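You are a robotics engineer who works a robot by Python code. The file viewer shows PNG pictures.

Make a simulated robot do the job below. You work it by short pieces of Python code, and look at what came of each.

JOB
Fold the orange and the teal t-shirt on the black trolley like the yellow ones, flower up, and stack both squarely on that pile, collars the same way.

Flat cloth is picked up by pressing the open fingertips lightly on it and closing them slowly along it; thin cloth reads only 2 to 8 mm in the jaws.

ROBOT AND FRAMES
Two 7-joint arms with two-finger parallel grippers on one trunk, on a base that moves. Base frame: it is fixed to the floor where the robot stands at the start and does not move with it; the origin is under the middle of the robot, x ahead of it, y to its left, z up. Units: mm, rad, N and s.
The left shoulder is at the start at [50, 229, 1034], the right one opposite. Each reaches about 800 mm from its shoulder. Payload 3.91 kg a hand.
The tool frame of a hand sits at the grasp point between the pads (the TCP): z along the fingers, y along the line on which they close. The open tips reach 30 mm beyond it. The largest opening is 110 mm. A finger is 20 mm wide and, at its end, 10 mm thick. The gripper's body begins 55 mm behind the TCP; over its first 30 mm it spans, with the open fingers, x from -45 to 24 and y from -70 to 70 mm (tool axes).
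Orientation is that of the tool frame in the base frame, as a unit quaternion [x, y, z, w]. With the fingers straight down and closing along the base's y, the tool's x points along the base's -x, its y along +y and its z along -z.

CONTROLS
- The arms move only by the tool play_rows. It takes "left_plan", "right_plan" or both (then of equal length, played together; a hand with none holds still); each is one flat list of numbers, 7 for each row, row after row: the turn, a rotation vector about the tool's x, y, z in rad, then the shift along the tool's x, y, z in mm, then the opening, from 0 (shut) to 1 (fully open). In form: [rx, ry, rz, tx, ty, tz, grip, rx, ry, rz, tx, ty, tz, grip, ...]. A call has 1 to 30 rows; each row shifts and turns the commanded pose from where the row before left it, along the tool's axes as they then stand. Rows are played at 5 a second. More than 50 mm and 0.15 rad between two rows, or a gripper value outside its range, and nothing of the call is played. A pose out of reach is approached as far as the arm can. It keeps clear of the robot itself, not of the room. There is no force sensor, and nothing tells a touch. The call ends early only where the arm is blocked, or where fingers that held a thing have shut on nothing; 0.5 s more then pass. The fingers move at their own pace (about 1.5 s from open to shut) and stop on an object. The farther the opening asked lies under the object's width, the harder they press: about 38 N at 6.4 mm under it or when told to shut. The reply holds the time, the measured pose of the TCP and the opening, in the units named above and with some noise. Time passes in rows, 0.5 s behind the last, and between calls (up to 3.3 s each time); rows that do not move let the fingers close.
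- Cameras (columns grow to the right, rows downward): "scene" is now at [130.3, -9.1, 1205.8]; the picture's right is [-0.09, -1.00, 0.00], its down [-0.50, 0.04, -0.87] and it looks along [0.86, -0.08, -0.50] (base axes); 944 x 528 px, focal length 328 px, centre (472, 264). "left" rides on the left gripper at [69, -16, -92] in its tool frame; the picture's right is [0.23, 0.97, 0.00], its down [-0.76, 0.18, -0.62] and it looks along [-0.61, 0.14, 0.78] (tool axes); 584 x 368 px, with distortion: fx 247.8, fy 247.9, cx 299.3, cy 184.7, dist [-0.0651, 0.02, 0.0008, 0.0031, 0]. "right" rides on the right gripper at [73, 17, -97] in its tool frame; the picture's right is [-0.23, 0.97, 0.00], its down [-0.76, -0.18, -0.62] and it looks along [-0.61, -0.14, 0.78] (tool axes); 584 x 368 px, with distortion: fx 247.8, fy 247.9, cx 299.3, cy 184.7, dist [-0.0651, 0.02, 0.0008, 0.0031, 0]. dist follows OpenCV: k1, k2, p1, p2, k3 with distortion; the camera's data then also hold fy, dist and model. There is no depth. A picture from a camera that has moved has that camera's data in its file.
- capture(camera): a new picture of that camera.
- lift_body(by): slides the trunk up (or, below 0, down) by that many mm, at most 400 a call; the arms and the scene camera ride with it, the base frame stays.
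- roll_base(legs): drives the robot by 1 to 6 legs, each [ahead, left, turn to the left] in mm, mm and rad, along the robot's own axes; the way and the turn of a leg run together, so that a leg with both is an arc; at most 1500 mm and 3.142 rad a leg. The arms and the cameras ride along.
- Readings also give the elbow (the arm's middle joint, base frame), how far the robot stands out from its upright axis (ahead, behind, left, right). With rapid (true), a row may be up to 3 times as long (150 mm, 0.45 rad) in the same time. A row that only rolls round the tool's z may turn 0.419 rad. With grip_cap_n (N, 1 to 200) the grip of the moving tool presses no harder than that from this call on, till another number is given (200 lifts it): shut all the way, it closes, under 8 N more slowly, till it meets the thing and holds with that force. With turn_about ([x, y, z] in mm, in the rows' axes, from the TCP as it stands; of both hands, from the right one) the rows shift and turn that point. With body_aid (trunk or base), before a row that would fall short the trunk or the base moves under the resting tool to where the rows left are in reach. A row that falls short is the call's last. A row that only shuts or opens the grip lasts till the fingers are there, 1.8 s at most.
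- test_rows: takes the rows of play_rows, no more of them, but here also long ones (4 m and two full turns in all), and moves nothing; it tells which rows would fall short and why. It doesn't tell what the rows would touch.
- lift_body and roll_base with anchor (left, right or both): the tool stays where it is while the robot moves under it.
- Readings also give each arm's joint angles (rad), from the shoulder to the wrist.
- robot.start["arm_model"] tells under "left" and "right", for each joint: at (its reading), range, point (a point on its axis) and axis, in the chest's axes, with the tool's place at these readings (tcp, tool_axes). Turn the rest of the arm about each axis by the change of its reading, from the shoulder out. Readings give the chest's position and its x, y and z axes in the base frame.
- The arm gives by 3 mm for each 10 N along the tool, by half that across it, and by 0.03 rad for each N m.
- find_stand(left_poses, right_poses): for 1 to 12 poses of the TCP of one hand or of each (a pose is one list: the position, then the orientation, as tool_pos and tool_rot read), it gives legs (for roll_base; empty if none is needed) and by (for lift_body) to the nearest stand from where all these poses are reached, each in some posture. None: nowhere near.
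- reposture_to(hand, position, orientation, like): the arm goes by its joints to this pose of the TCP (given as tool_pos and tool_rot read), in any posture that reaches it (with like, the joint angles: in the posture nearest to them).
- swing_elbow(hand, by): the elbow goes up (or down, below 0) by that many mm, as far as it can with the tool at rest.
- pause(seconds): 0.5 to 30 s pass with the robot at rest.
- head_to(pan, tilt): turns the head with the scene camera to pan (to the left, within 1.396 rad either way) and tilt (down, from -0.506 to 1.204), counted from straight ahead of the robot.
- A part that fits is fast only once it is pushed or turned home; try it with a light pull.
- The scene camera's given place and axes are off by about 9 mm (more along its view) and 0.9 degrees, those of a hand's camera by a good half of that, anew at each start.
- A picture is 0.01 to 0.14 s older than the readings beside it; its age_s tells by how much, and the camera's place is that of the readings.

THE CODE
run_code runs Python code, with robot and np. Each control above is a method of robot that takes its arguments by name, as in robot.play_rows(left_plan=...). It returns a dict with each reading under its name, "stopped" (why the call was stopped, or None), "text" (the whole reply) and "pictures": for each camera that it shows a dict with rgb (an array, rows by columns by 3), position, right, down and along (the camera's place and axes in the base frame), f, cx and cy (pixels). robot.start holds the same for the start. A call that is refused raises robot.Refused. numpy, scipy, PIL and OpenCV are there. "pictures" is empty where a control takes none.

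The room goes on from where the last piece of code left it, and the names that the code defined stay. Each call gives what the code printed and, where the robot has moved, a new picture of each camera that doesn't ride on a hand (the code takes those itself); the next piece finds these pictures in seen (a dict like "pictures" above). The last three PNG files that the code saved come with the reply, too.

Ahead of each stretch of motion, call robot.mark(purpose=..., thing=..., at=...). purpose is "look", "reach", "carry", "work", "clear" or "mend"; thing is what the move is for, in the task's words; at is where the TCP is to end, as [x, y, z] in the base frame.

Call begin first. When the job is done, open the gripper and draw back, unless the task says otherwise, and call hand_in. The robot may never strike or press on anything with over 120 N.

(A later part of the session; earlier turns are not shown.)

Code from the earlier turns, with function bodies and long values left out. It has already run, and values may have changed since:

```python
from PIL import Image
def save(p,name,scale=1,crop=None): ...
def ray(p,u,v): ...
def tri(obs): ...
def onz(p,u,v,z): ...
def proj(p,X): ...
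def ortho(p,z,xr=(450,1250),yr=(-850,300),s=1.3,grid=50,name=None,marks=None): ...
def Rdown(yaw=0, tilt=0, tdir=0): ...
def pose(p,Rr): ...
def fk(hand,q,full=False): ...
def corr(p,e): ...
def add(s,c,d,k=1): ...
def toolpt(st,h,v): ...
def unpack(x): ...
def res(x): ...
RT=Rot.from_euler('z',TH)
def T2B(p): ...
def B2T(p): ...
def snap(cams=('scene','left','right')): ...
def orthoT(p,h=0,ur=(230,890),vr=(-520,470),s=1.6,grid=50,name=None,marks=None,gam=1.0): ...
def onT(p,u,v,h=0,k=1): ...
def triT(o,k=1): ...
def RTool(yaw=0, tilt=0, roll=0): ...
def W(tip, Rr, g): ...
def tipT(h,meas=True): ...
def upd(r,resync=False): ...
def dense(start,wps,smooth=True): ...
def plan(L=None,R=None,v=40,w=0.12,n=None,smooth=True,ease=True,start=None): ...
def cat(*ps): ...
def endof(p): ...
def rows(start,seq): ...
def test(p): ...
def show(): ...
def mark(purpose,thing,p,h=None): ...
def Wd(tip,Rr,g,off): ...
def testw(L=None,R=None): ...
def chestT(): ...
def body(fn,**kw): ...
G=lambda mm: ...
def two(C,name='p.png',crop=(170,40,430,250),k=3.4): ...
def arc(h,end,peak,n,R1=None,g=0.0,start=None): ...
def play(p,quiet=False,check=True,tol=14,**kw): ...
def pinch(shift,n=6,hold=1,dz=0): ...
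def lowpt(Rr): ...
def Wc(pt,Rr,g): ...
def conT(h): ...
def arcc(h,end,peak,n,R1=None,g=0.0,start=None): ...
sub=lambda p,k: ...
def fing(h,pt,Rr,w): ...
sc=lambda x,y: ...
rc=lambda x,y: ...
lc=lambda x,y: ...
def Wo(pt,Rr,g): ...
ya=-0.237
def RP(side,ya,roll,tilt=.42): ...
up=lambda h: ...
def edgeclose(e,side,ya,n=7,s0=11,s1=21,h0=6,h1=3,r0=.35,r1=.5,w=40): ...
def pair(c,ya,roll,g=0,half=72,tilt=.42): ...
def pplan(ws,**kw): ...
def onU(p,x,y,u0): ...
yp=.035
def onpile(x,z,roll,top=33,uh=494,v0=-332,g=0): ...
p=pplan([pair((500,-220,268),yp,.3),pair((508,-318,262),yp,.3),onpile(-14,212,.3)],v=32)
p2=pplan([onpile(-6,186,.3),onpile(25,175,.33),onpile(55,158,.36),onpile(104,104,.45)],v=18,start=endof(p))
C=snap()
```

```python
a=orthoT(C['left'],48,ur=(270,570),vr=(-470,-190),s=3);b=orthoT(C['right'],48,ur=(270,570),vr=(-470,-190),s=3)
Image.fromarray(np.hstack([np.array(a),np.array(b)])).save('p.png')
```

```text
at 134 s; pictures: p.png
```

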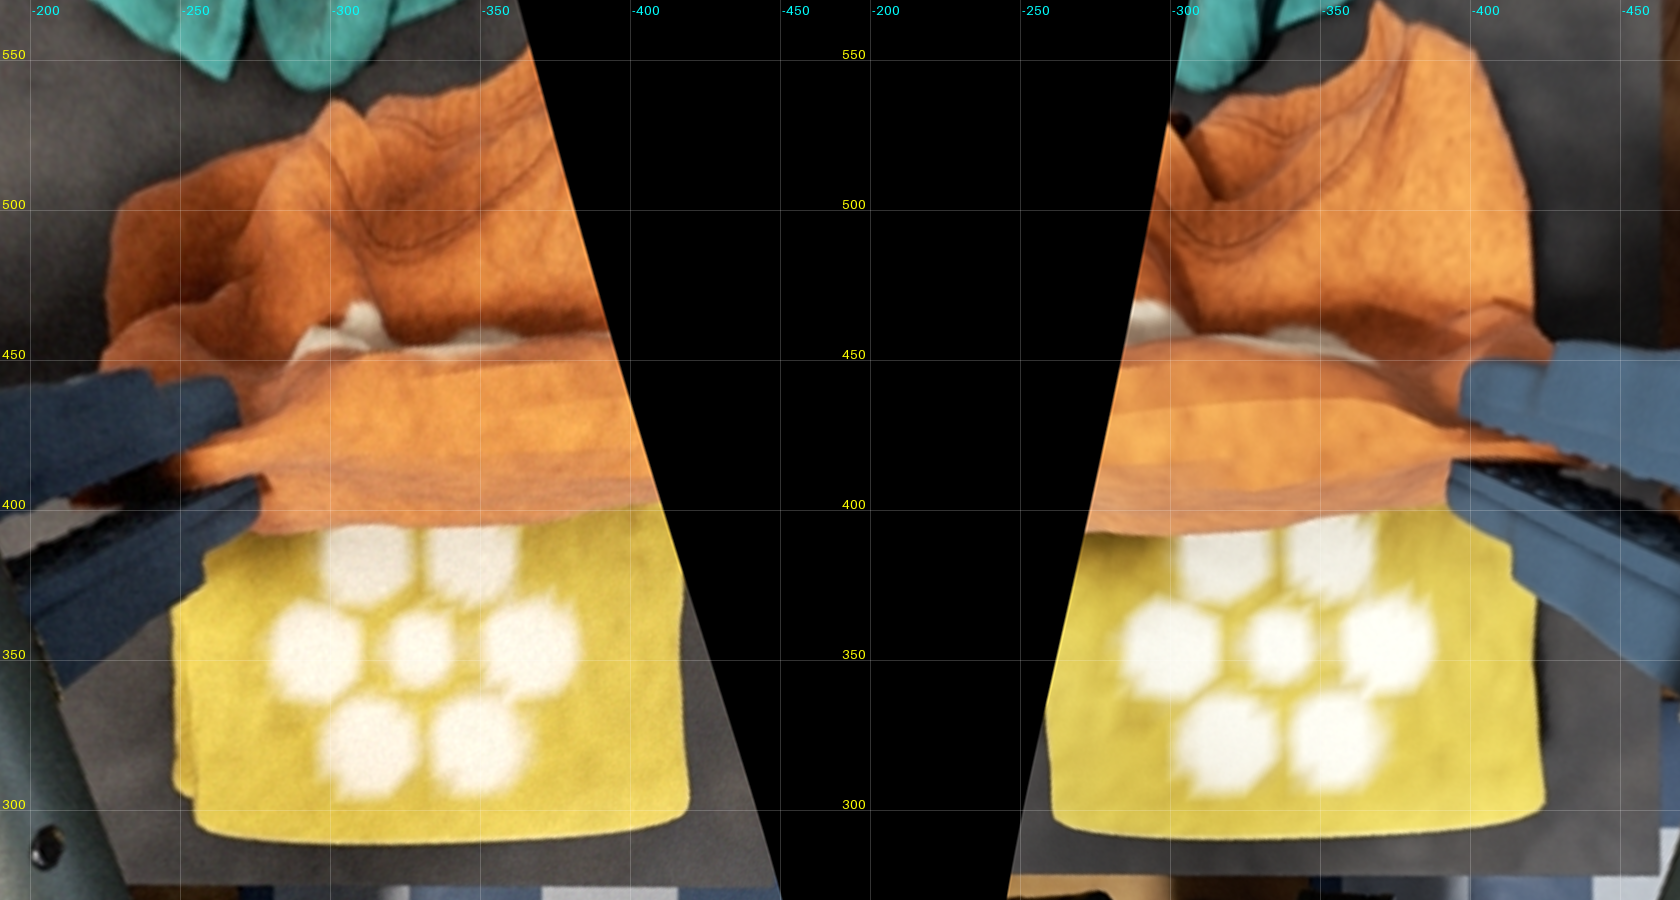

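```python
p=pplan([onpile(150,56,.55),onpile(184,19,.62)],v=18)
mark('carry','folded orange t-shirt onto the yellow pile',p,'left')
play(p);print(conT('left'),conT('right'))
C=snap()
a=orthoT(C['left'],52,ur=(250,570),vr=(-470,-190),s=3);b=orthoT(C['right'],52,ur=(250,570),vr=(-470,-190),s=3)
Image.fromarray(np.hstack([np.array(a),np.array(b)])).save('p.png');save(C['scene'],'s.png',4,(450,150,750,390));two(C,'q.png',crop=(0,0,584,260),k=1.6)
```

```text
left tip [ 308.  -274.3   58.7] err [0.2 0.4 2.9] 0.005 w 7.6 q [2.307, -0.152, -2.173, 1.979, -2.051, 0.744, 1.065] elb [169.  10. 431.]
right tip [ 313.1 -401.9   58.3] err [1.1 0.3 2.7] 0.012 w 6.5 q [1.869, 1.499, -1.929, 2.36, -1.869, 0.827, -0.51] elb [ -21. -693.  241.]
t 137.2 chest [-113.9 -156.8  235.4] stopped None
[ 307.8 -266.1   55. ] [ 313.5 -410.1   54.7]
at 138 s; pictures: scene, p.png, s.png, q.png
```

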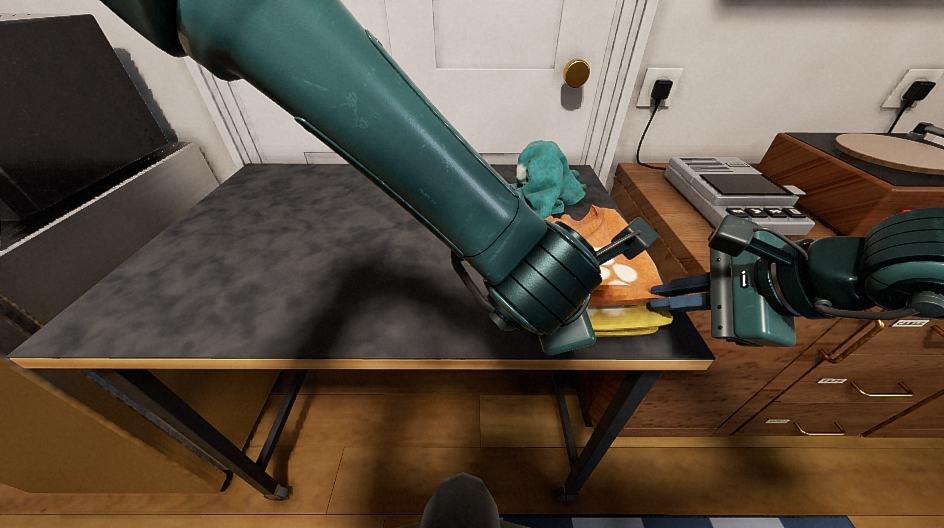

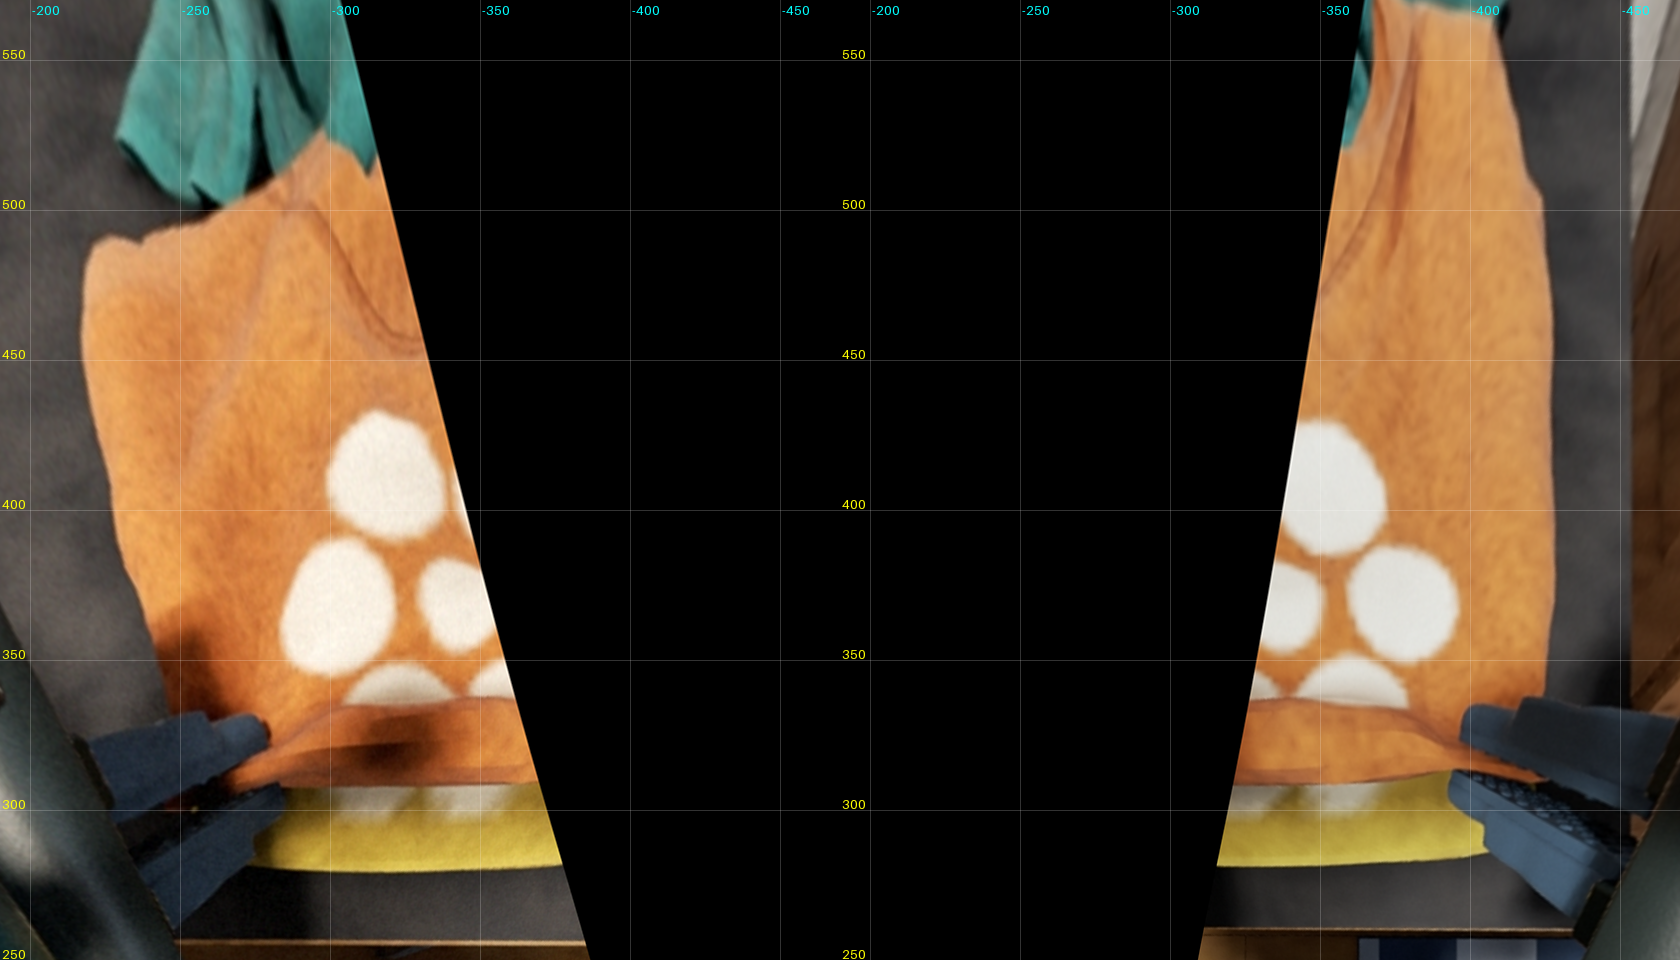

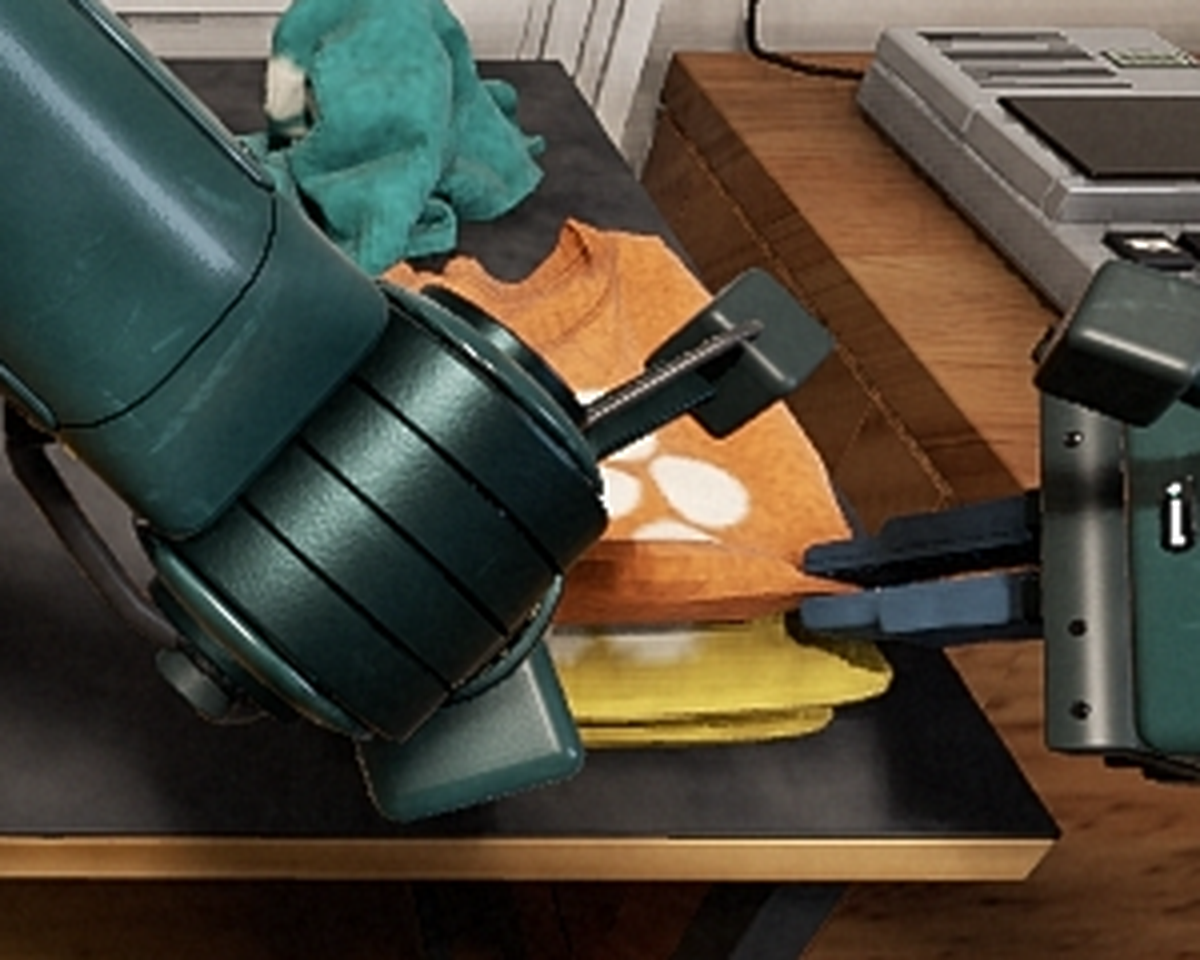

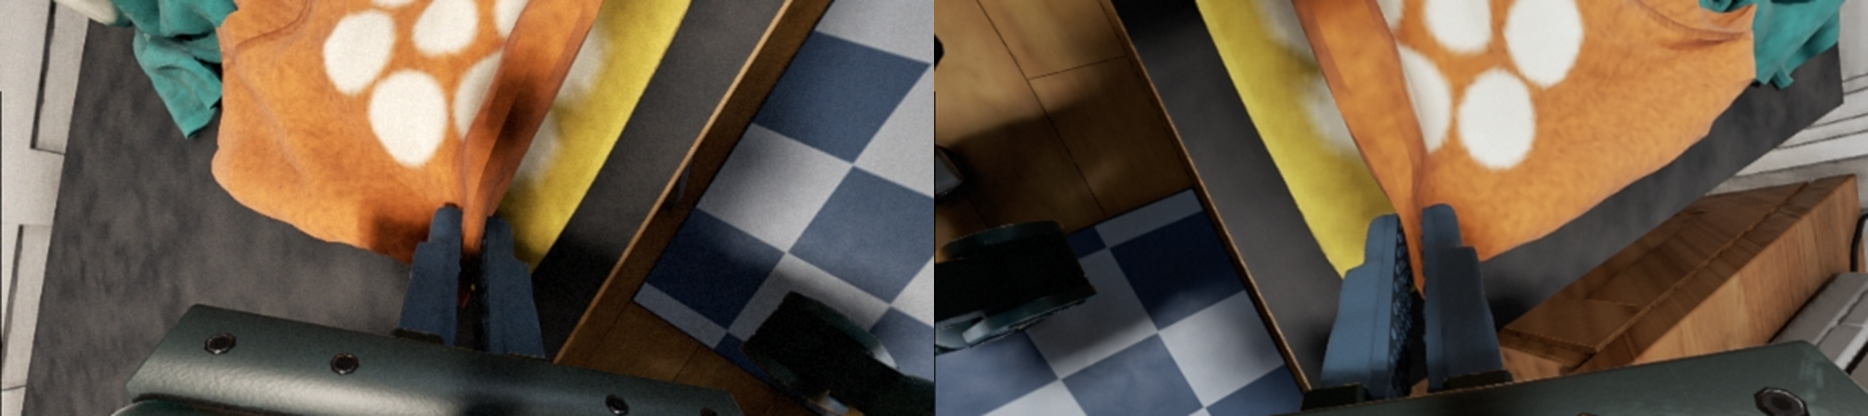

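```python
p0=pplan([onpile(195,15,.62)],n=2,ease=False)
p1=pplan([onpile(200,13,.62,g=G(22))],n=3,ease=False,start=endof(p0))
p2=pplan([onpile(218,15,.6,g=G(24)),onpile(232,26,.55,g=G(24))],v=12,ease=False,start=endof(p1))
p3=plan(L=[Wc((265,-245,110),RP('L',yp,.35),G(30)),Wc((340,0,190),RTool(1.0,-.2,0),G(45))],R=[Wc((270,-425,115),RP('R',yp,.35),G(30)),Wc((390,-420,210),RTool(-1.3,-.3,0),G(45))],start=endof(p2),v=38)
mark('clear','orange t-shirt on the pile',p3,'left')
play(cat(p0,p1,p2,p3))
C=snap()
a=orthoT(C['scene'],52,ur=(250,570),vr=(-470,-190),s=3);b=orthoT(C['right'],52,ur=(250,570),vr=(-470,-190),s=3)
Image.fromarray(np.hstack([np.array(a),np.array(b)])).save('p.png');save(C['scene'],'s.png',5,(470,150,720,360));save(C['right'],'r.png',2)
```

```text
left tip [335.5  -6.2 193.2] err [0.2 1.4 1.4] 0.005 w 46.0 q [2.176, 0.651, -1.881, 1.573, -0.908, 1.585, -1.269] elb [151. 246. 377.]
right tip [ 390.1 -410.8  214.9] err [2.5 1.  2.3] 0.007 w 44.5 q [2.044, 0.789, -1.721, 1.265, -1.012, 1.775, -1.285] elb [ 146. -591.  338.]
t 142.9 chest [-113.7 -156.8  235. ] stopped None
at 143 s; pictures: scene, p.png, s.png, r.png
```

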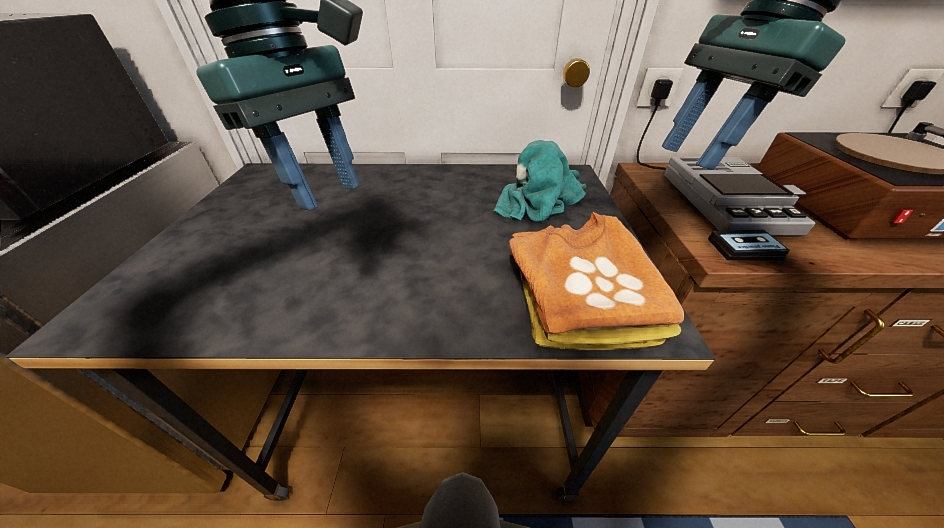

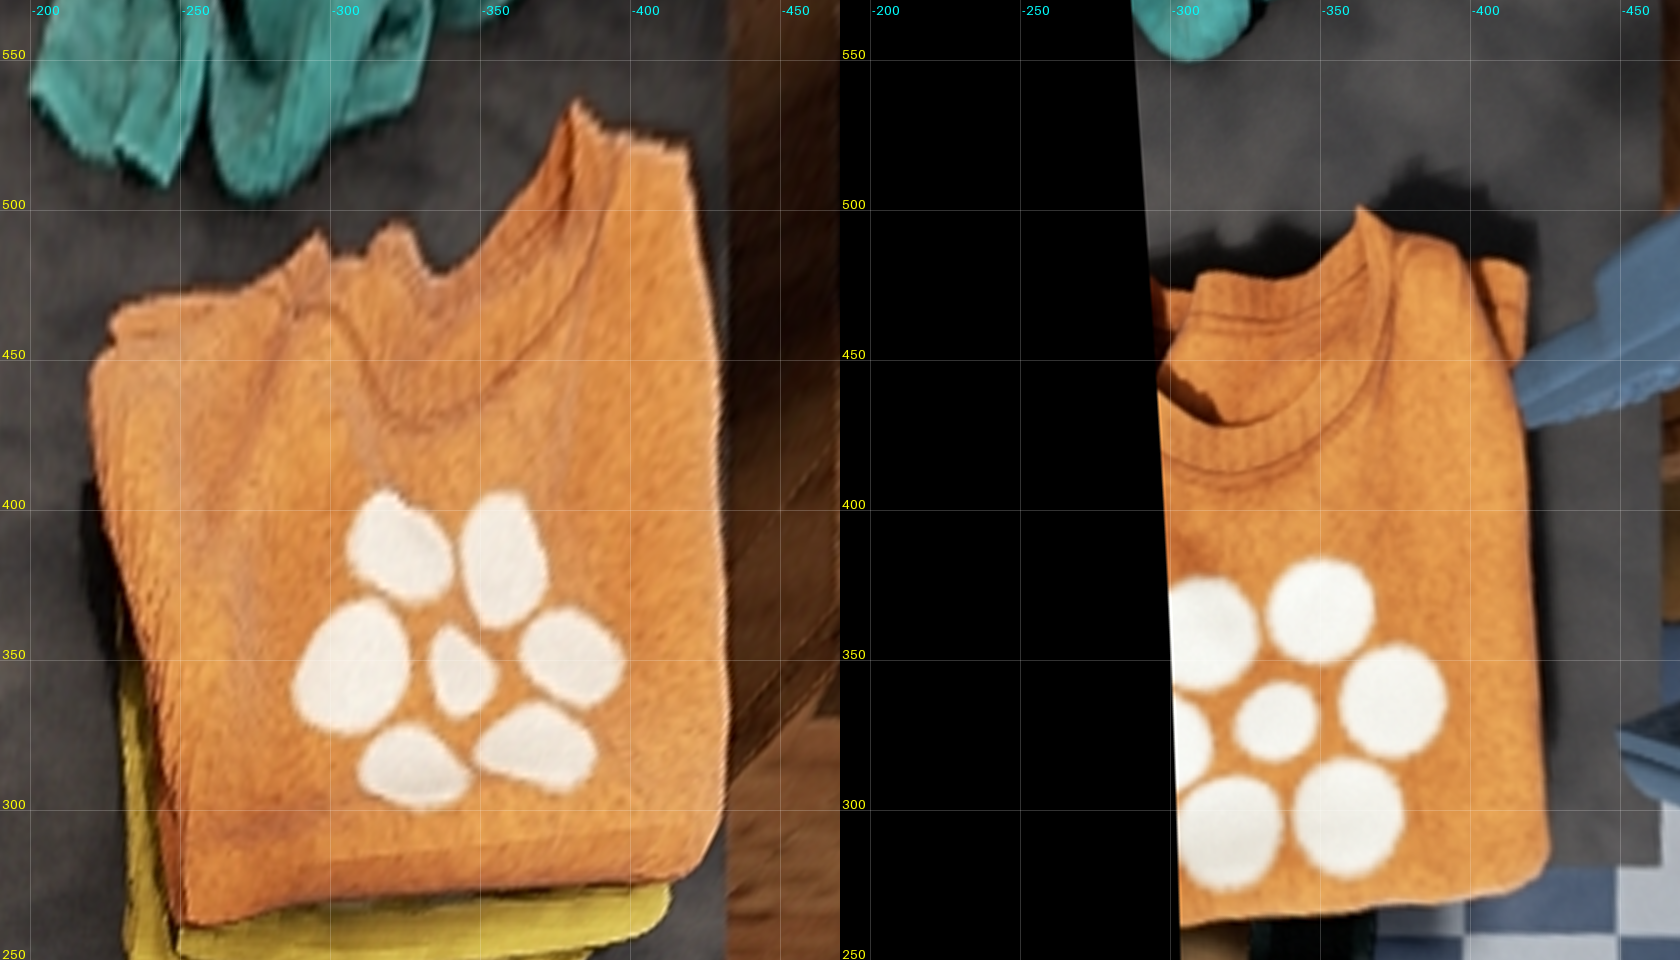

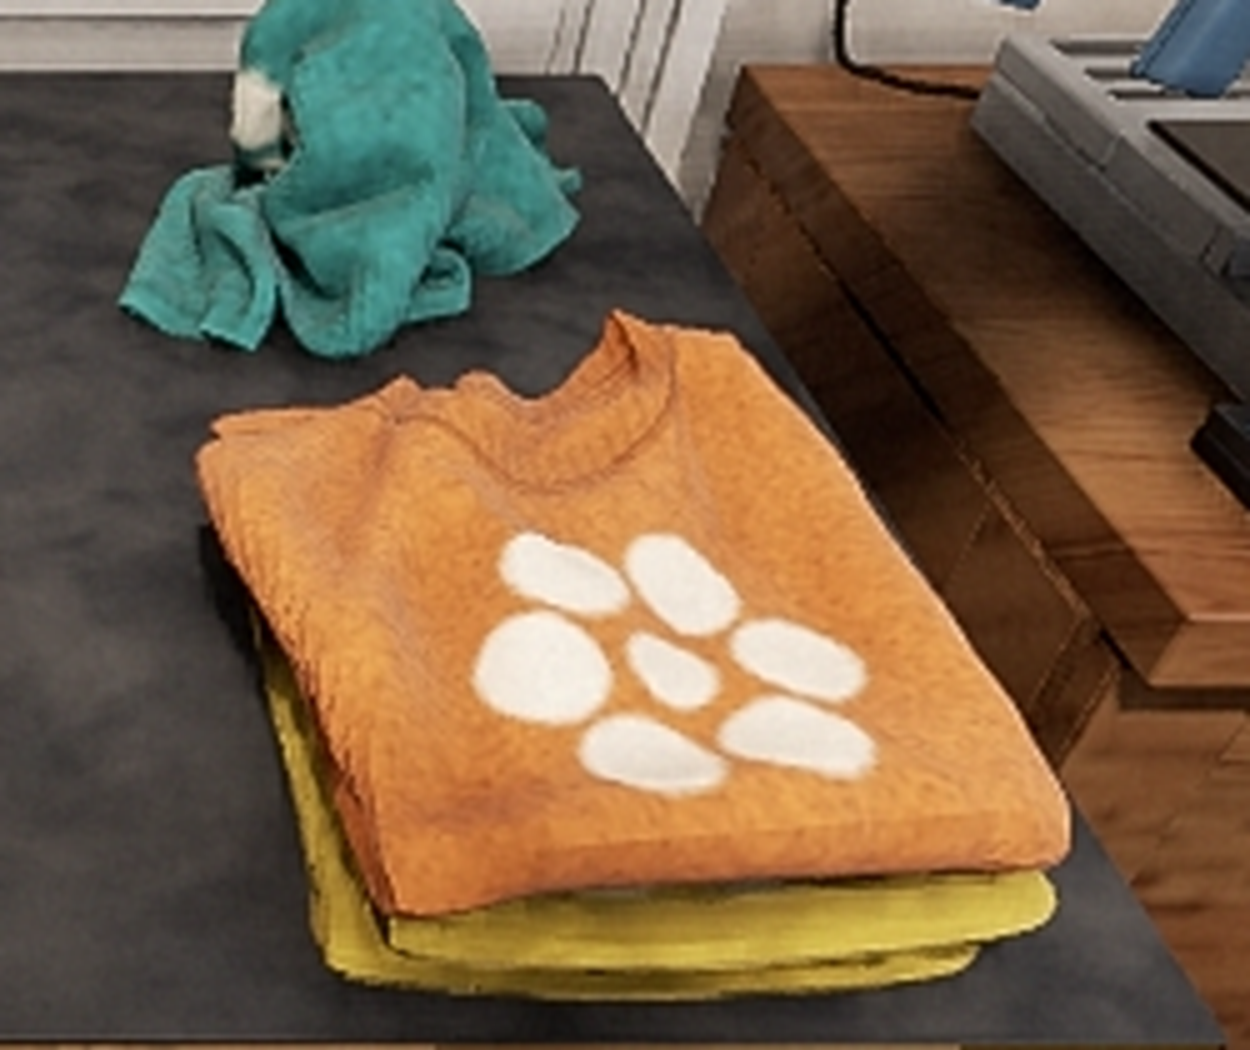

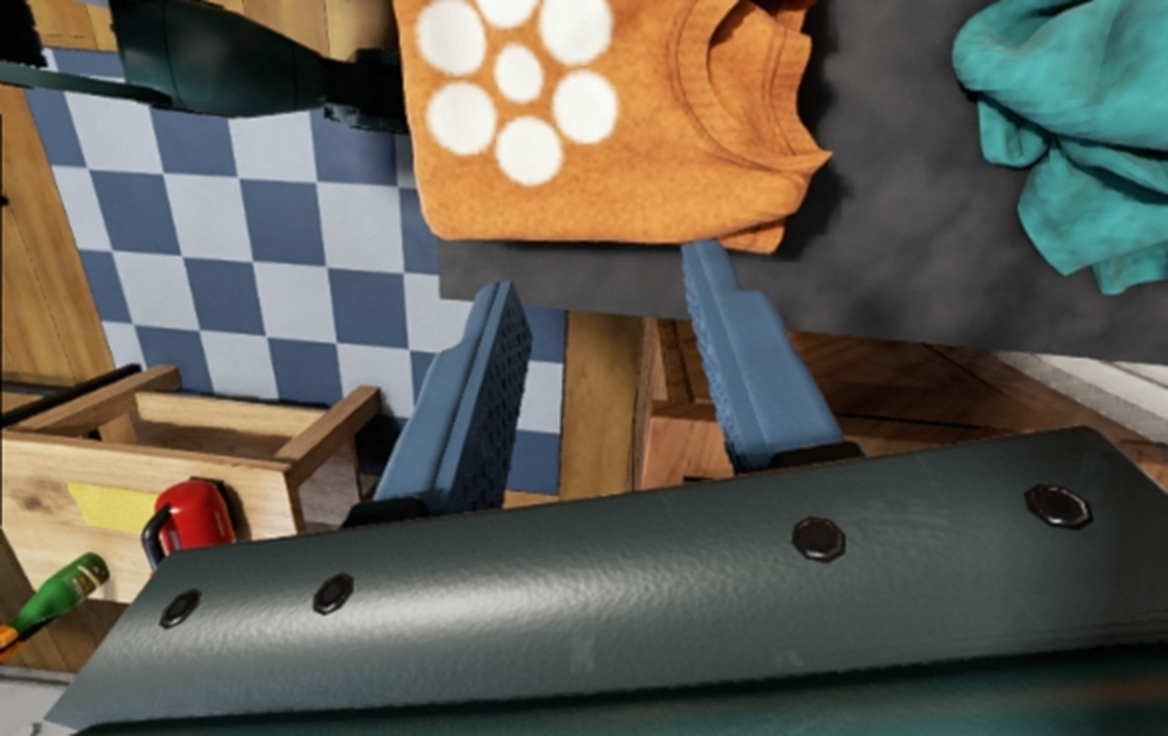

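```python
sc=lambda x,y:(C['scene'],470+x/5,150+y/5)
rc=lambda x,y:(C['right'],x/2,y/2)
for nm,s,r_ in [('R collar tip',(617,310),(831,155)),('R shoulder',(735,337),(797,205)),('centre',(672,670),(518,73)),('petal R',(797,660),(529,150)),('petal farR',(683,585),(585,106)),('petal nearR',(797,737),(461,119)),('petal nearL',(652,753),(451,37)),('neck front',(545,487),(668,60)),('fold R',(1068,840),(428,228))]:
    print(nm,triT([sc(*s),rc(*r_)]))
print('yellow bottom near edge now',onT(*sc(650,1000),2),onT(*sc(330,970),3),'before',onT(C['scene'],450+600/4,130+825/4,2),onT(C['scene'],450+330/4,130+800/4,3))
print('yellow top corners now',onT(*sc(392,945),28),onT(*sc(1055,905),28),'before',onT(C['scene'],450+373/4,130+775/4,28),onT(C['scene'],450+890/4,130+752/4,28))
save(C['left'],'l.png',2)
```

```text
R collar tip (array([ 492.3, -364.3,   78.2]), [1.0, 1.0])
R shoulder (array([ 477.4, -393.5,   79.6]), [4.1, 4.1])
centre (array([ 332.3, -336.5,   65.1]), [0.5, 0.5])
petal R (array([ 338.7, -373.1,   62.9]), [0.6, 0.6])
petal farR (array([ 367.6, -350.4,   64.7]), [0.2, 0.2])
petal nearR (array([ 303.8, -359.3,   69. ]), [1.4, 1.4])
petal nearL (array([ 298.8, -321.4,   68.1]), [1.5, 1.5])
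neck front (array([ 409.1, -324.2,   65.9]), [3.4, 3.4])
fold R (array([ 278.9, -418.8,   59.4]), [0.6, 0.6])
yellow bottom near edge now [ 272.6 -328.7    2. ] [ 281.2 -245.2    3. ] before [ 294.9 -335.3    2. ] [ 304.5 -243.8    3. ]
yellow top corners now [ 270.8 -256.1   28. ] [ 283.8 -430.5   28. ] before [ 295.2 -253.6   28. ] [ 305.6 -429.6   28. ]
at 143 s; pictures: l.png
```

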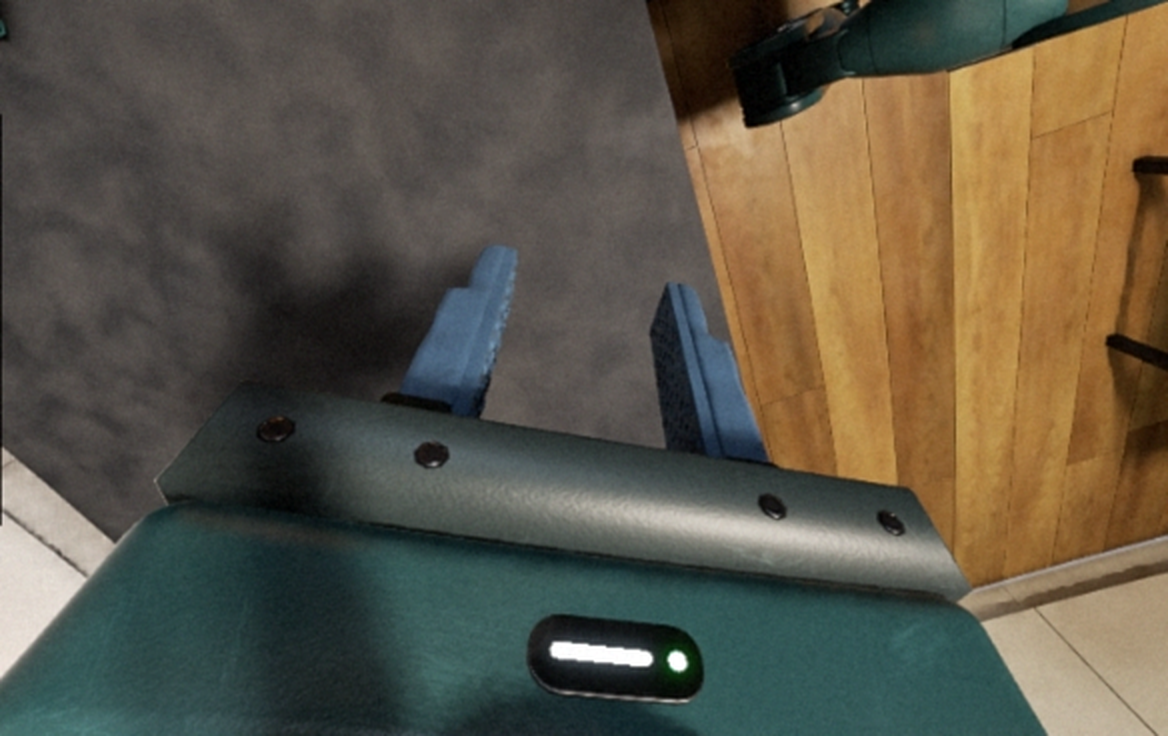

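```python
p=plan(R=[W((432,-345,130),RTool(-0.3,0),G(100)),W((436,-332,95),RTool(0.03),1.0),W((436,-332,48),RTool(0.03),1.0)],v=25,w=.13,smooth=8)
mark('mend','yellow pile with the orange t-shirt',p,'right')
play(p)
C=snap();save(C['right'],'r.png',2)
```

```text
left tip [335.1  -6.  193.5] err [-0.2  1.5  1.7] 0.005 w 46.0 q [2.176, 0.653, -1.881, 1.573, -0.908, 1.585, -1.269] elb [151. 246. 377.]
right tip [ 437.7 -331.6   51.8] err [1.5 0.5 3.8] 0.007 w 108.3 q [1.768, 0.536, -1.777, 1.33, -1.386, 1.513, -2.403] elb [ 209. -527.  285.]
t 146.1 chest [-114.1 -156.8  235.1] stopped None
at 146 s; pictures: scene, r.png
```

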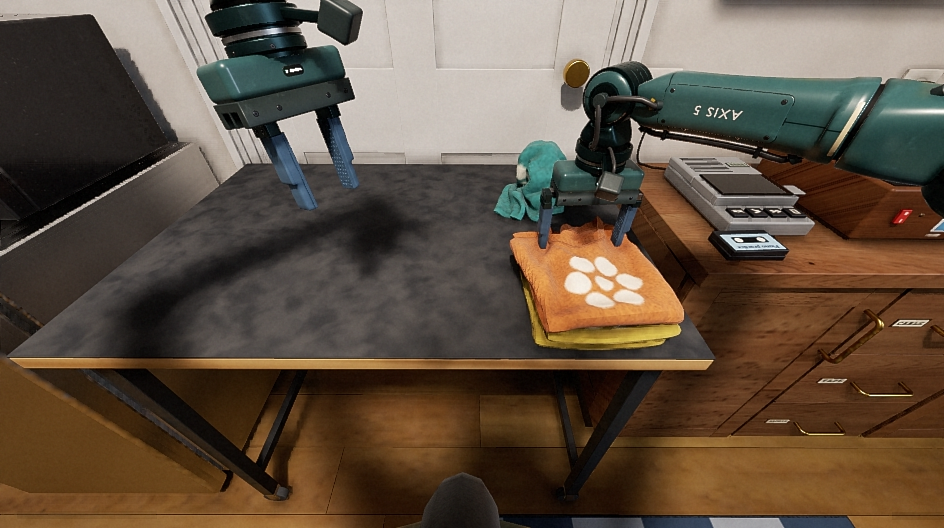

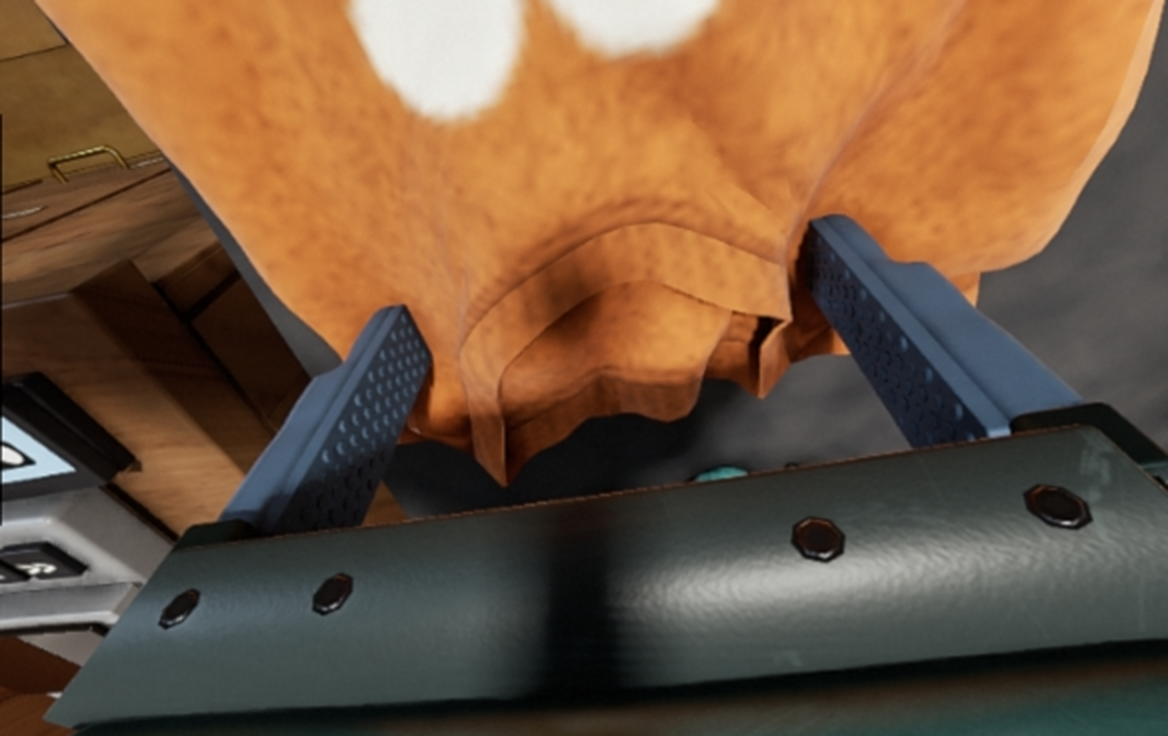

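```python
p=plan(R=[W((459,-332,48.5),RTool(0.03),1.0)],n=5)
p2=plan(R=[W((459,-332,110),RTool(0.03),1.0),W((470,-320,260),RTool(0.0,.15),G(70))],v=35,start=endof(p),smooth=8)
mark('mend','yellow pile with the orange t-shirt',p,'right')
play(p)
mark('reach','teal t-shirt',p2,'right')
play(p2)
C=snap();save(C['scene'],'s.png',5,(470,150,720,360));save(C['right'],'r.png',2)
print('yellow bottom near edge',onT(C['scene'],600,335,2))
```

```text
left tip [335.1  -5.9 193.4] err [-0.3  1.6  1.6] 0.005 w 46.0 q [2.176, 0.653, -1.881, 1.573, -0.908, 1.585, -1.269] elb [151. 246. 377.]
right tip [ 460.  -331.3   51.9] err [1.  0.8 3.4] 0.006 w 108.3 q [1.751, 0.473, -1.77, 1.189, -1.381, 1.527, -2.478] elb [ 218. -509.  282.]
t 147.5 chest [-114.1 -156.8  235. ] stopped None
left tip [335.5  -6.1 193.3] err [0.2 1.5 1.5] 0.005 w 46.0 q [2.176, 0.651, -1.881, 1.573, -0.908, 1.587, -1.269] elb [151. 246. 377.]
right tip [ 471.7 -318.7  261.7] err [1.8 1.4 1.7] 0.008 w 70.3 q [2.068, 0.339, -1.672, 0.932, -1.314, 1.782, -2.541] elb [ 200. -469.  376.]
t 149.7 chest [-113.7 -156.6  234.5] stopped None
yellow bottom near edge [ 296.9 -335.8    2. ]
at 150 s; pictures: scene, s.png, r.png
```

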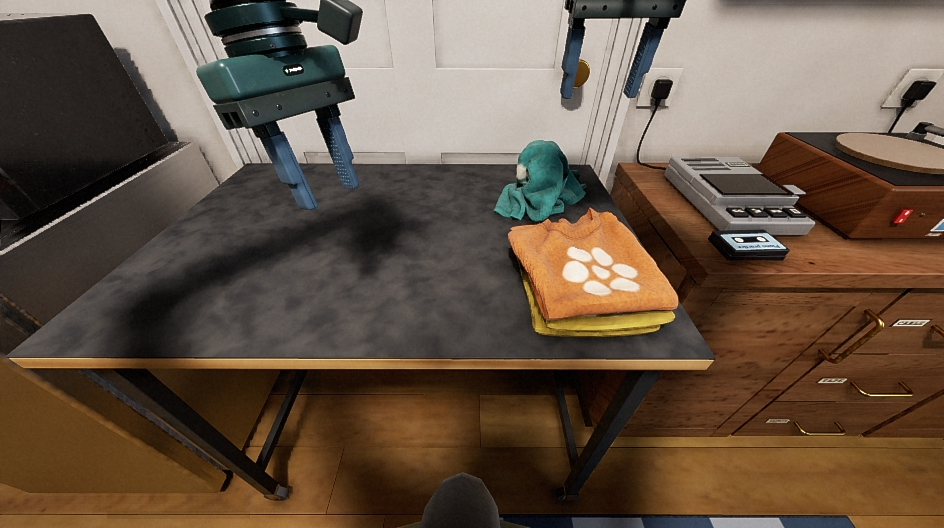

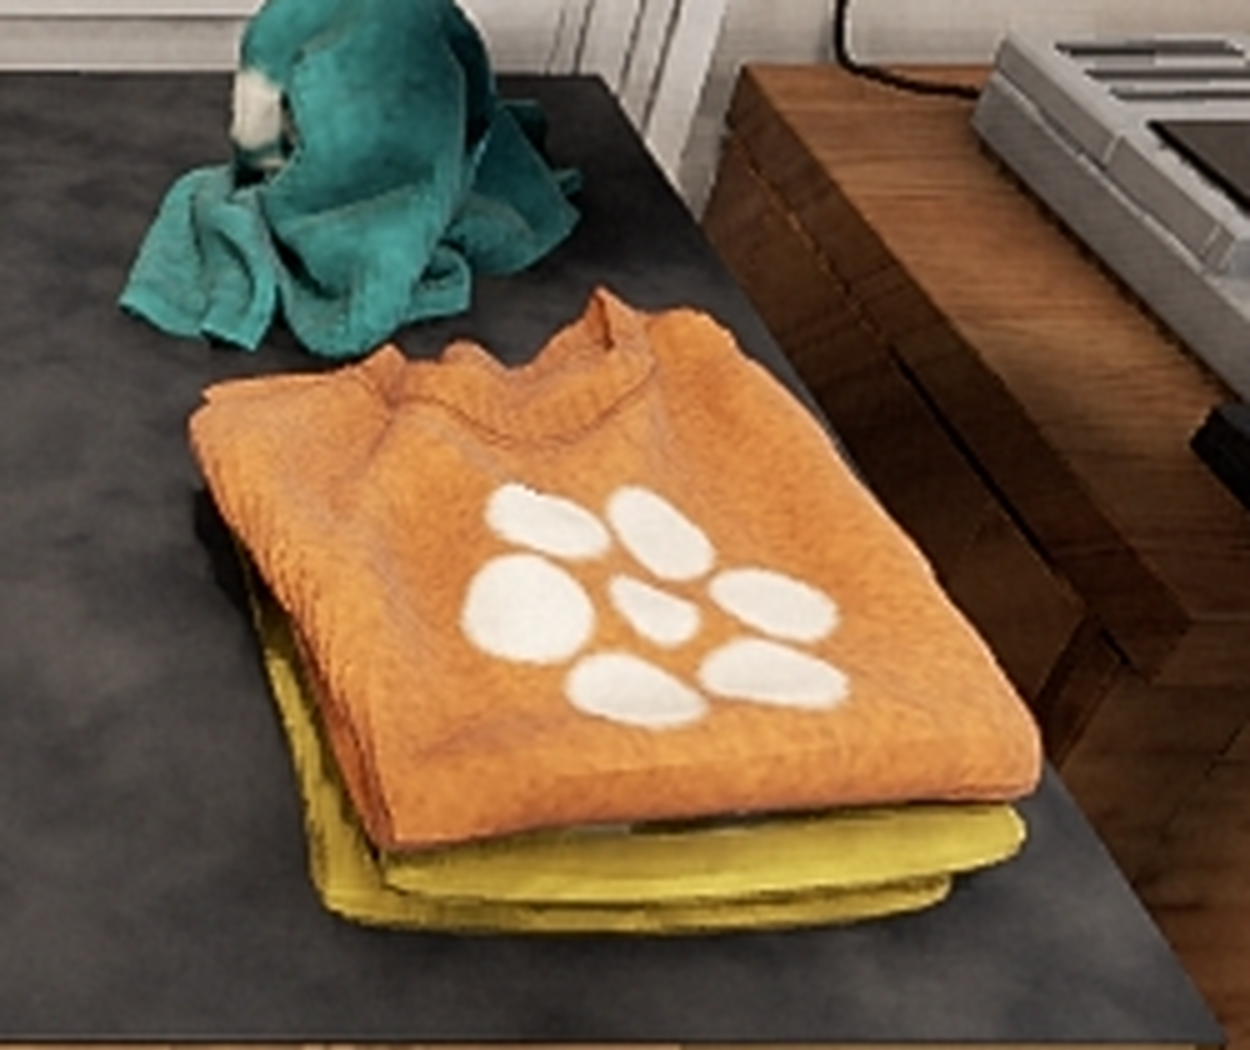

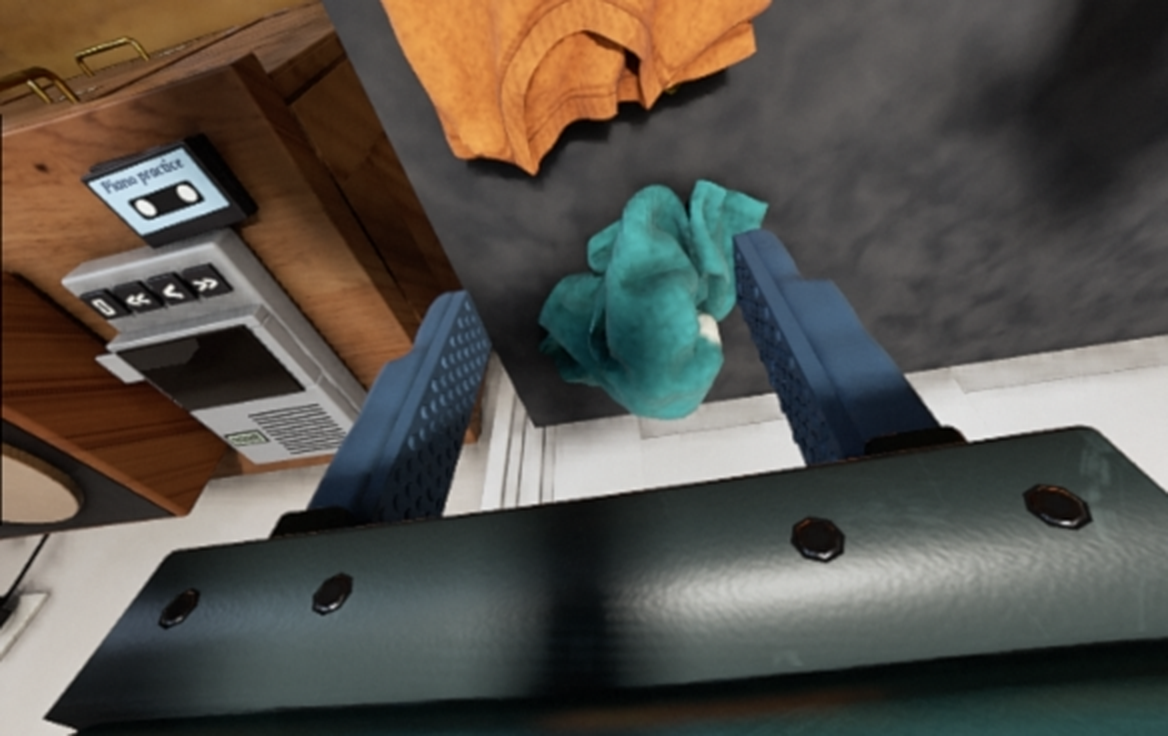

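```python
robot.mark(purpose='reach',thing='sleeve of the teal t-shirt',at=[float(x) for x in T2B((620,-230,120)).round()])
r=body(robot.roll_base,legs=[[150,265,0]])
p=plan(R=[W((622,-190,200),RTool(0,.05),G(65)),W((622,-232,135),RTool(0,0),G(60))],v=35)
play(p)
C=snap();save(C['scene'],'s.png',6,(600,150,820,300));save(C['right'],'r.png',2.6)
```

```text
left tip [481.4 263.  193.3] err [0.  1.2 1.1] 0.005 w 46.0 q [2.176, 0.653, -1.881, 1.573, -0.908, 1.587, -1.269] elb [296. 515. 377.]
right tip [618.6 -49.2 261.2] err [1.7 1.2 0.9] 0.007 w 70.3 q [2.068, 0.339, -1.674, 0.934, -1.314, 1.782, -2.541] elb [ 349. -200.  376.]
t 152.8 chest [ 32.8 111.4 234.8] stopped None
[310.4, -112.3, -0.061]
left tip [481.8 263.6 193.3] err [0.4 1.9 1.1] 0.005 w 46.0 q [2.176, 0.651, -1.881, 1.573, -0.908, 1.587, -1.269] elb [296. 515. 377.]
right tip [ 623.2 -229.9  137. ] err [1.2 2.2 2. ] 0.01 w 59.7 q [1.866, 0.654, -1.733, 0.923, -1.4, 1.728, -2.882] elb [ 333. -289.  307.]
t 155.7 chest [ 33.  111.9 234.8] stopped None
at 156 s; pictures: scene, s.png, r.png
```

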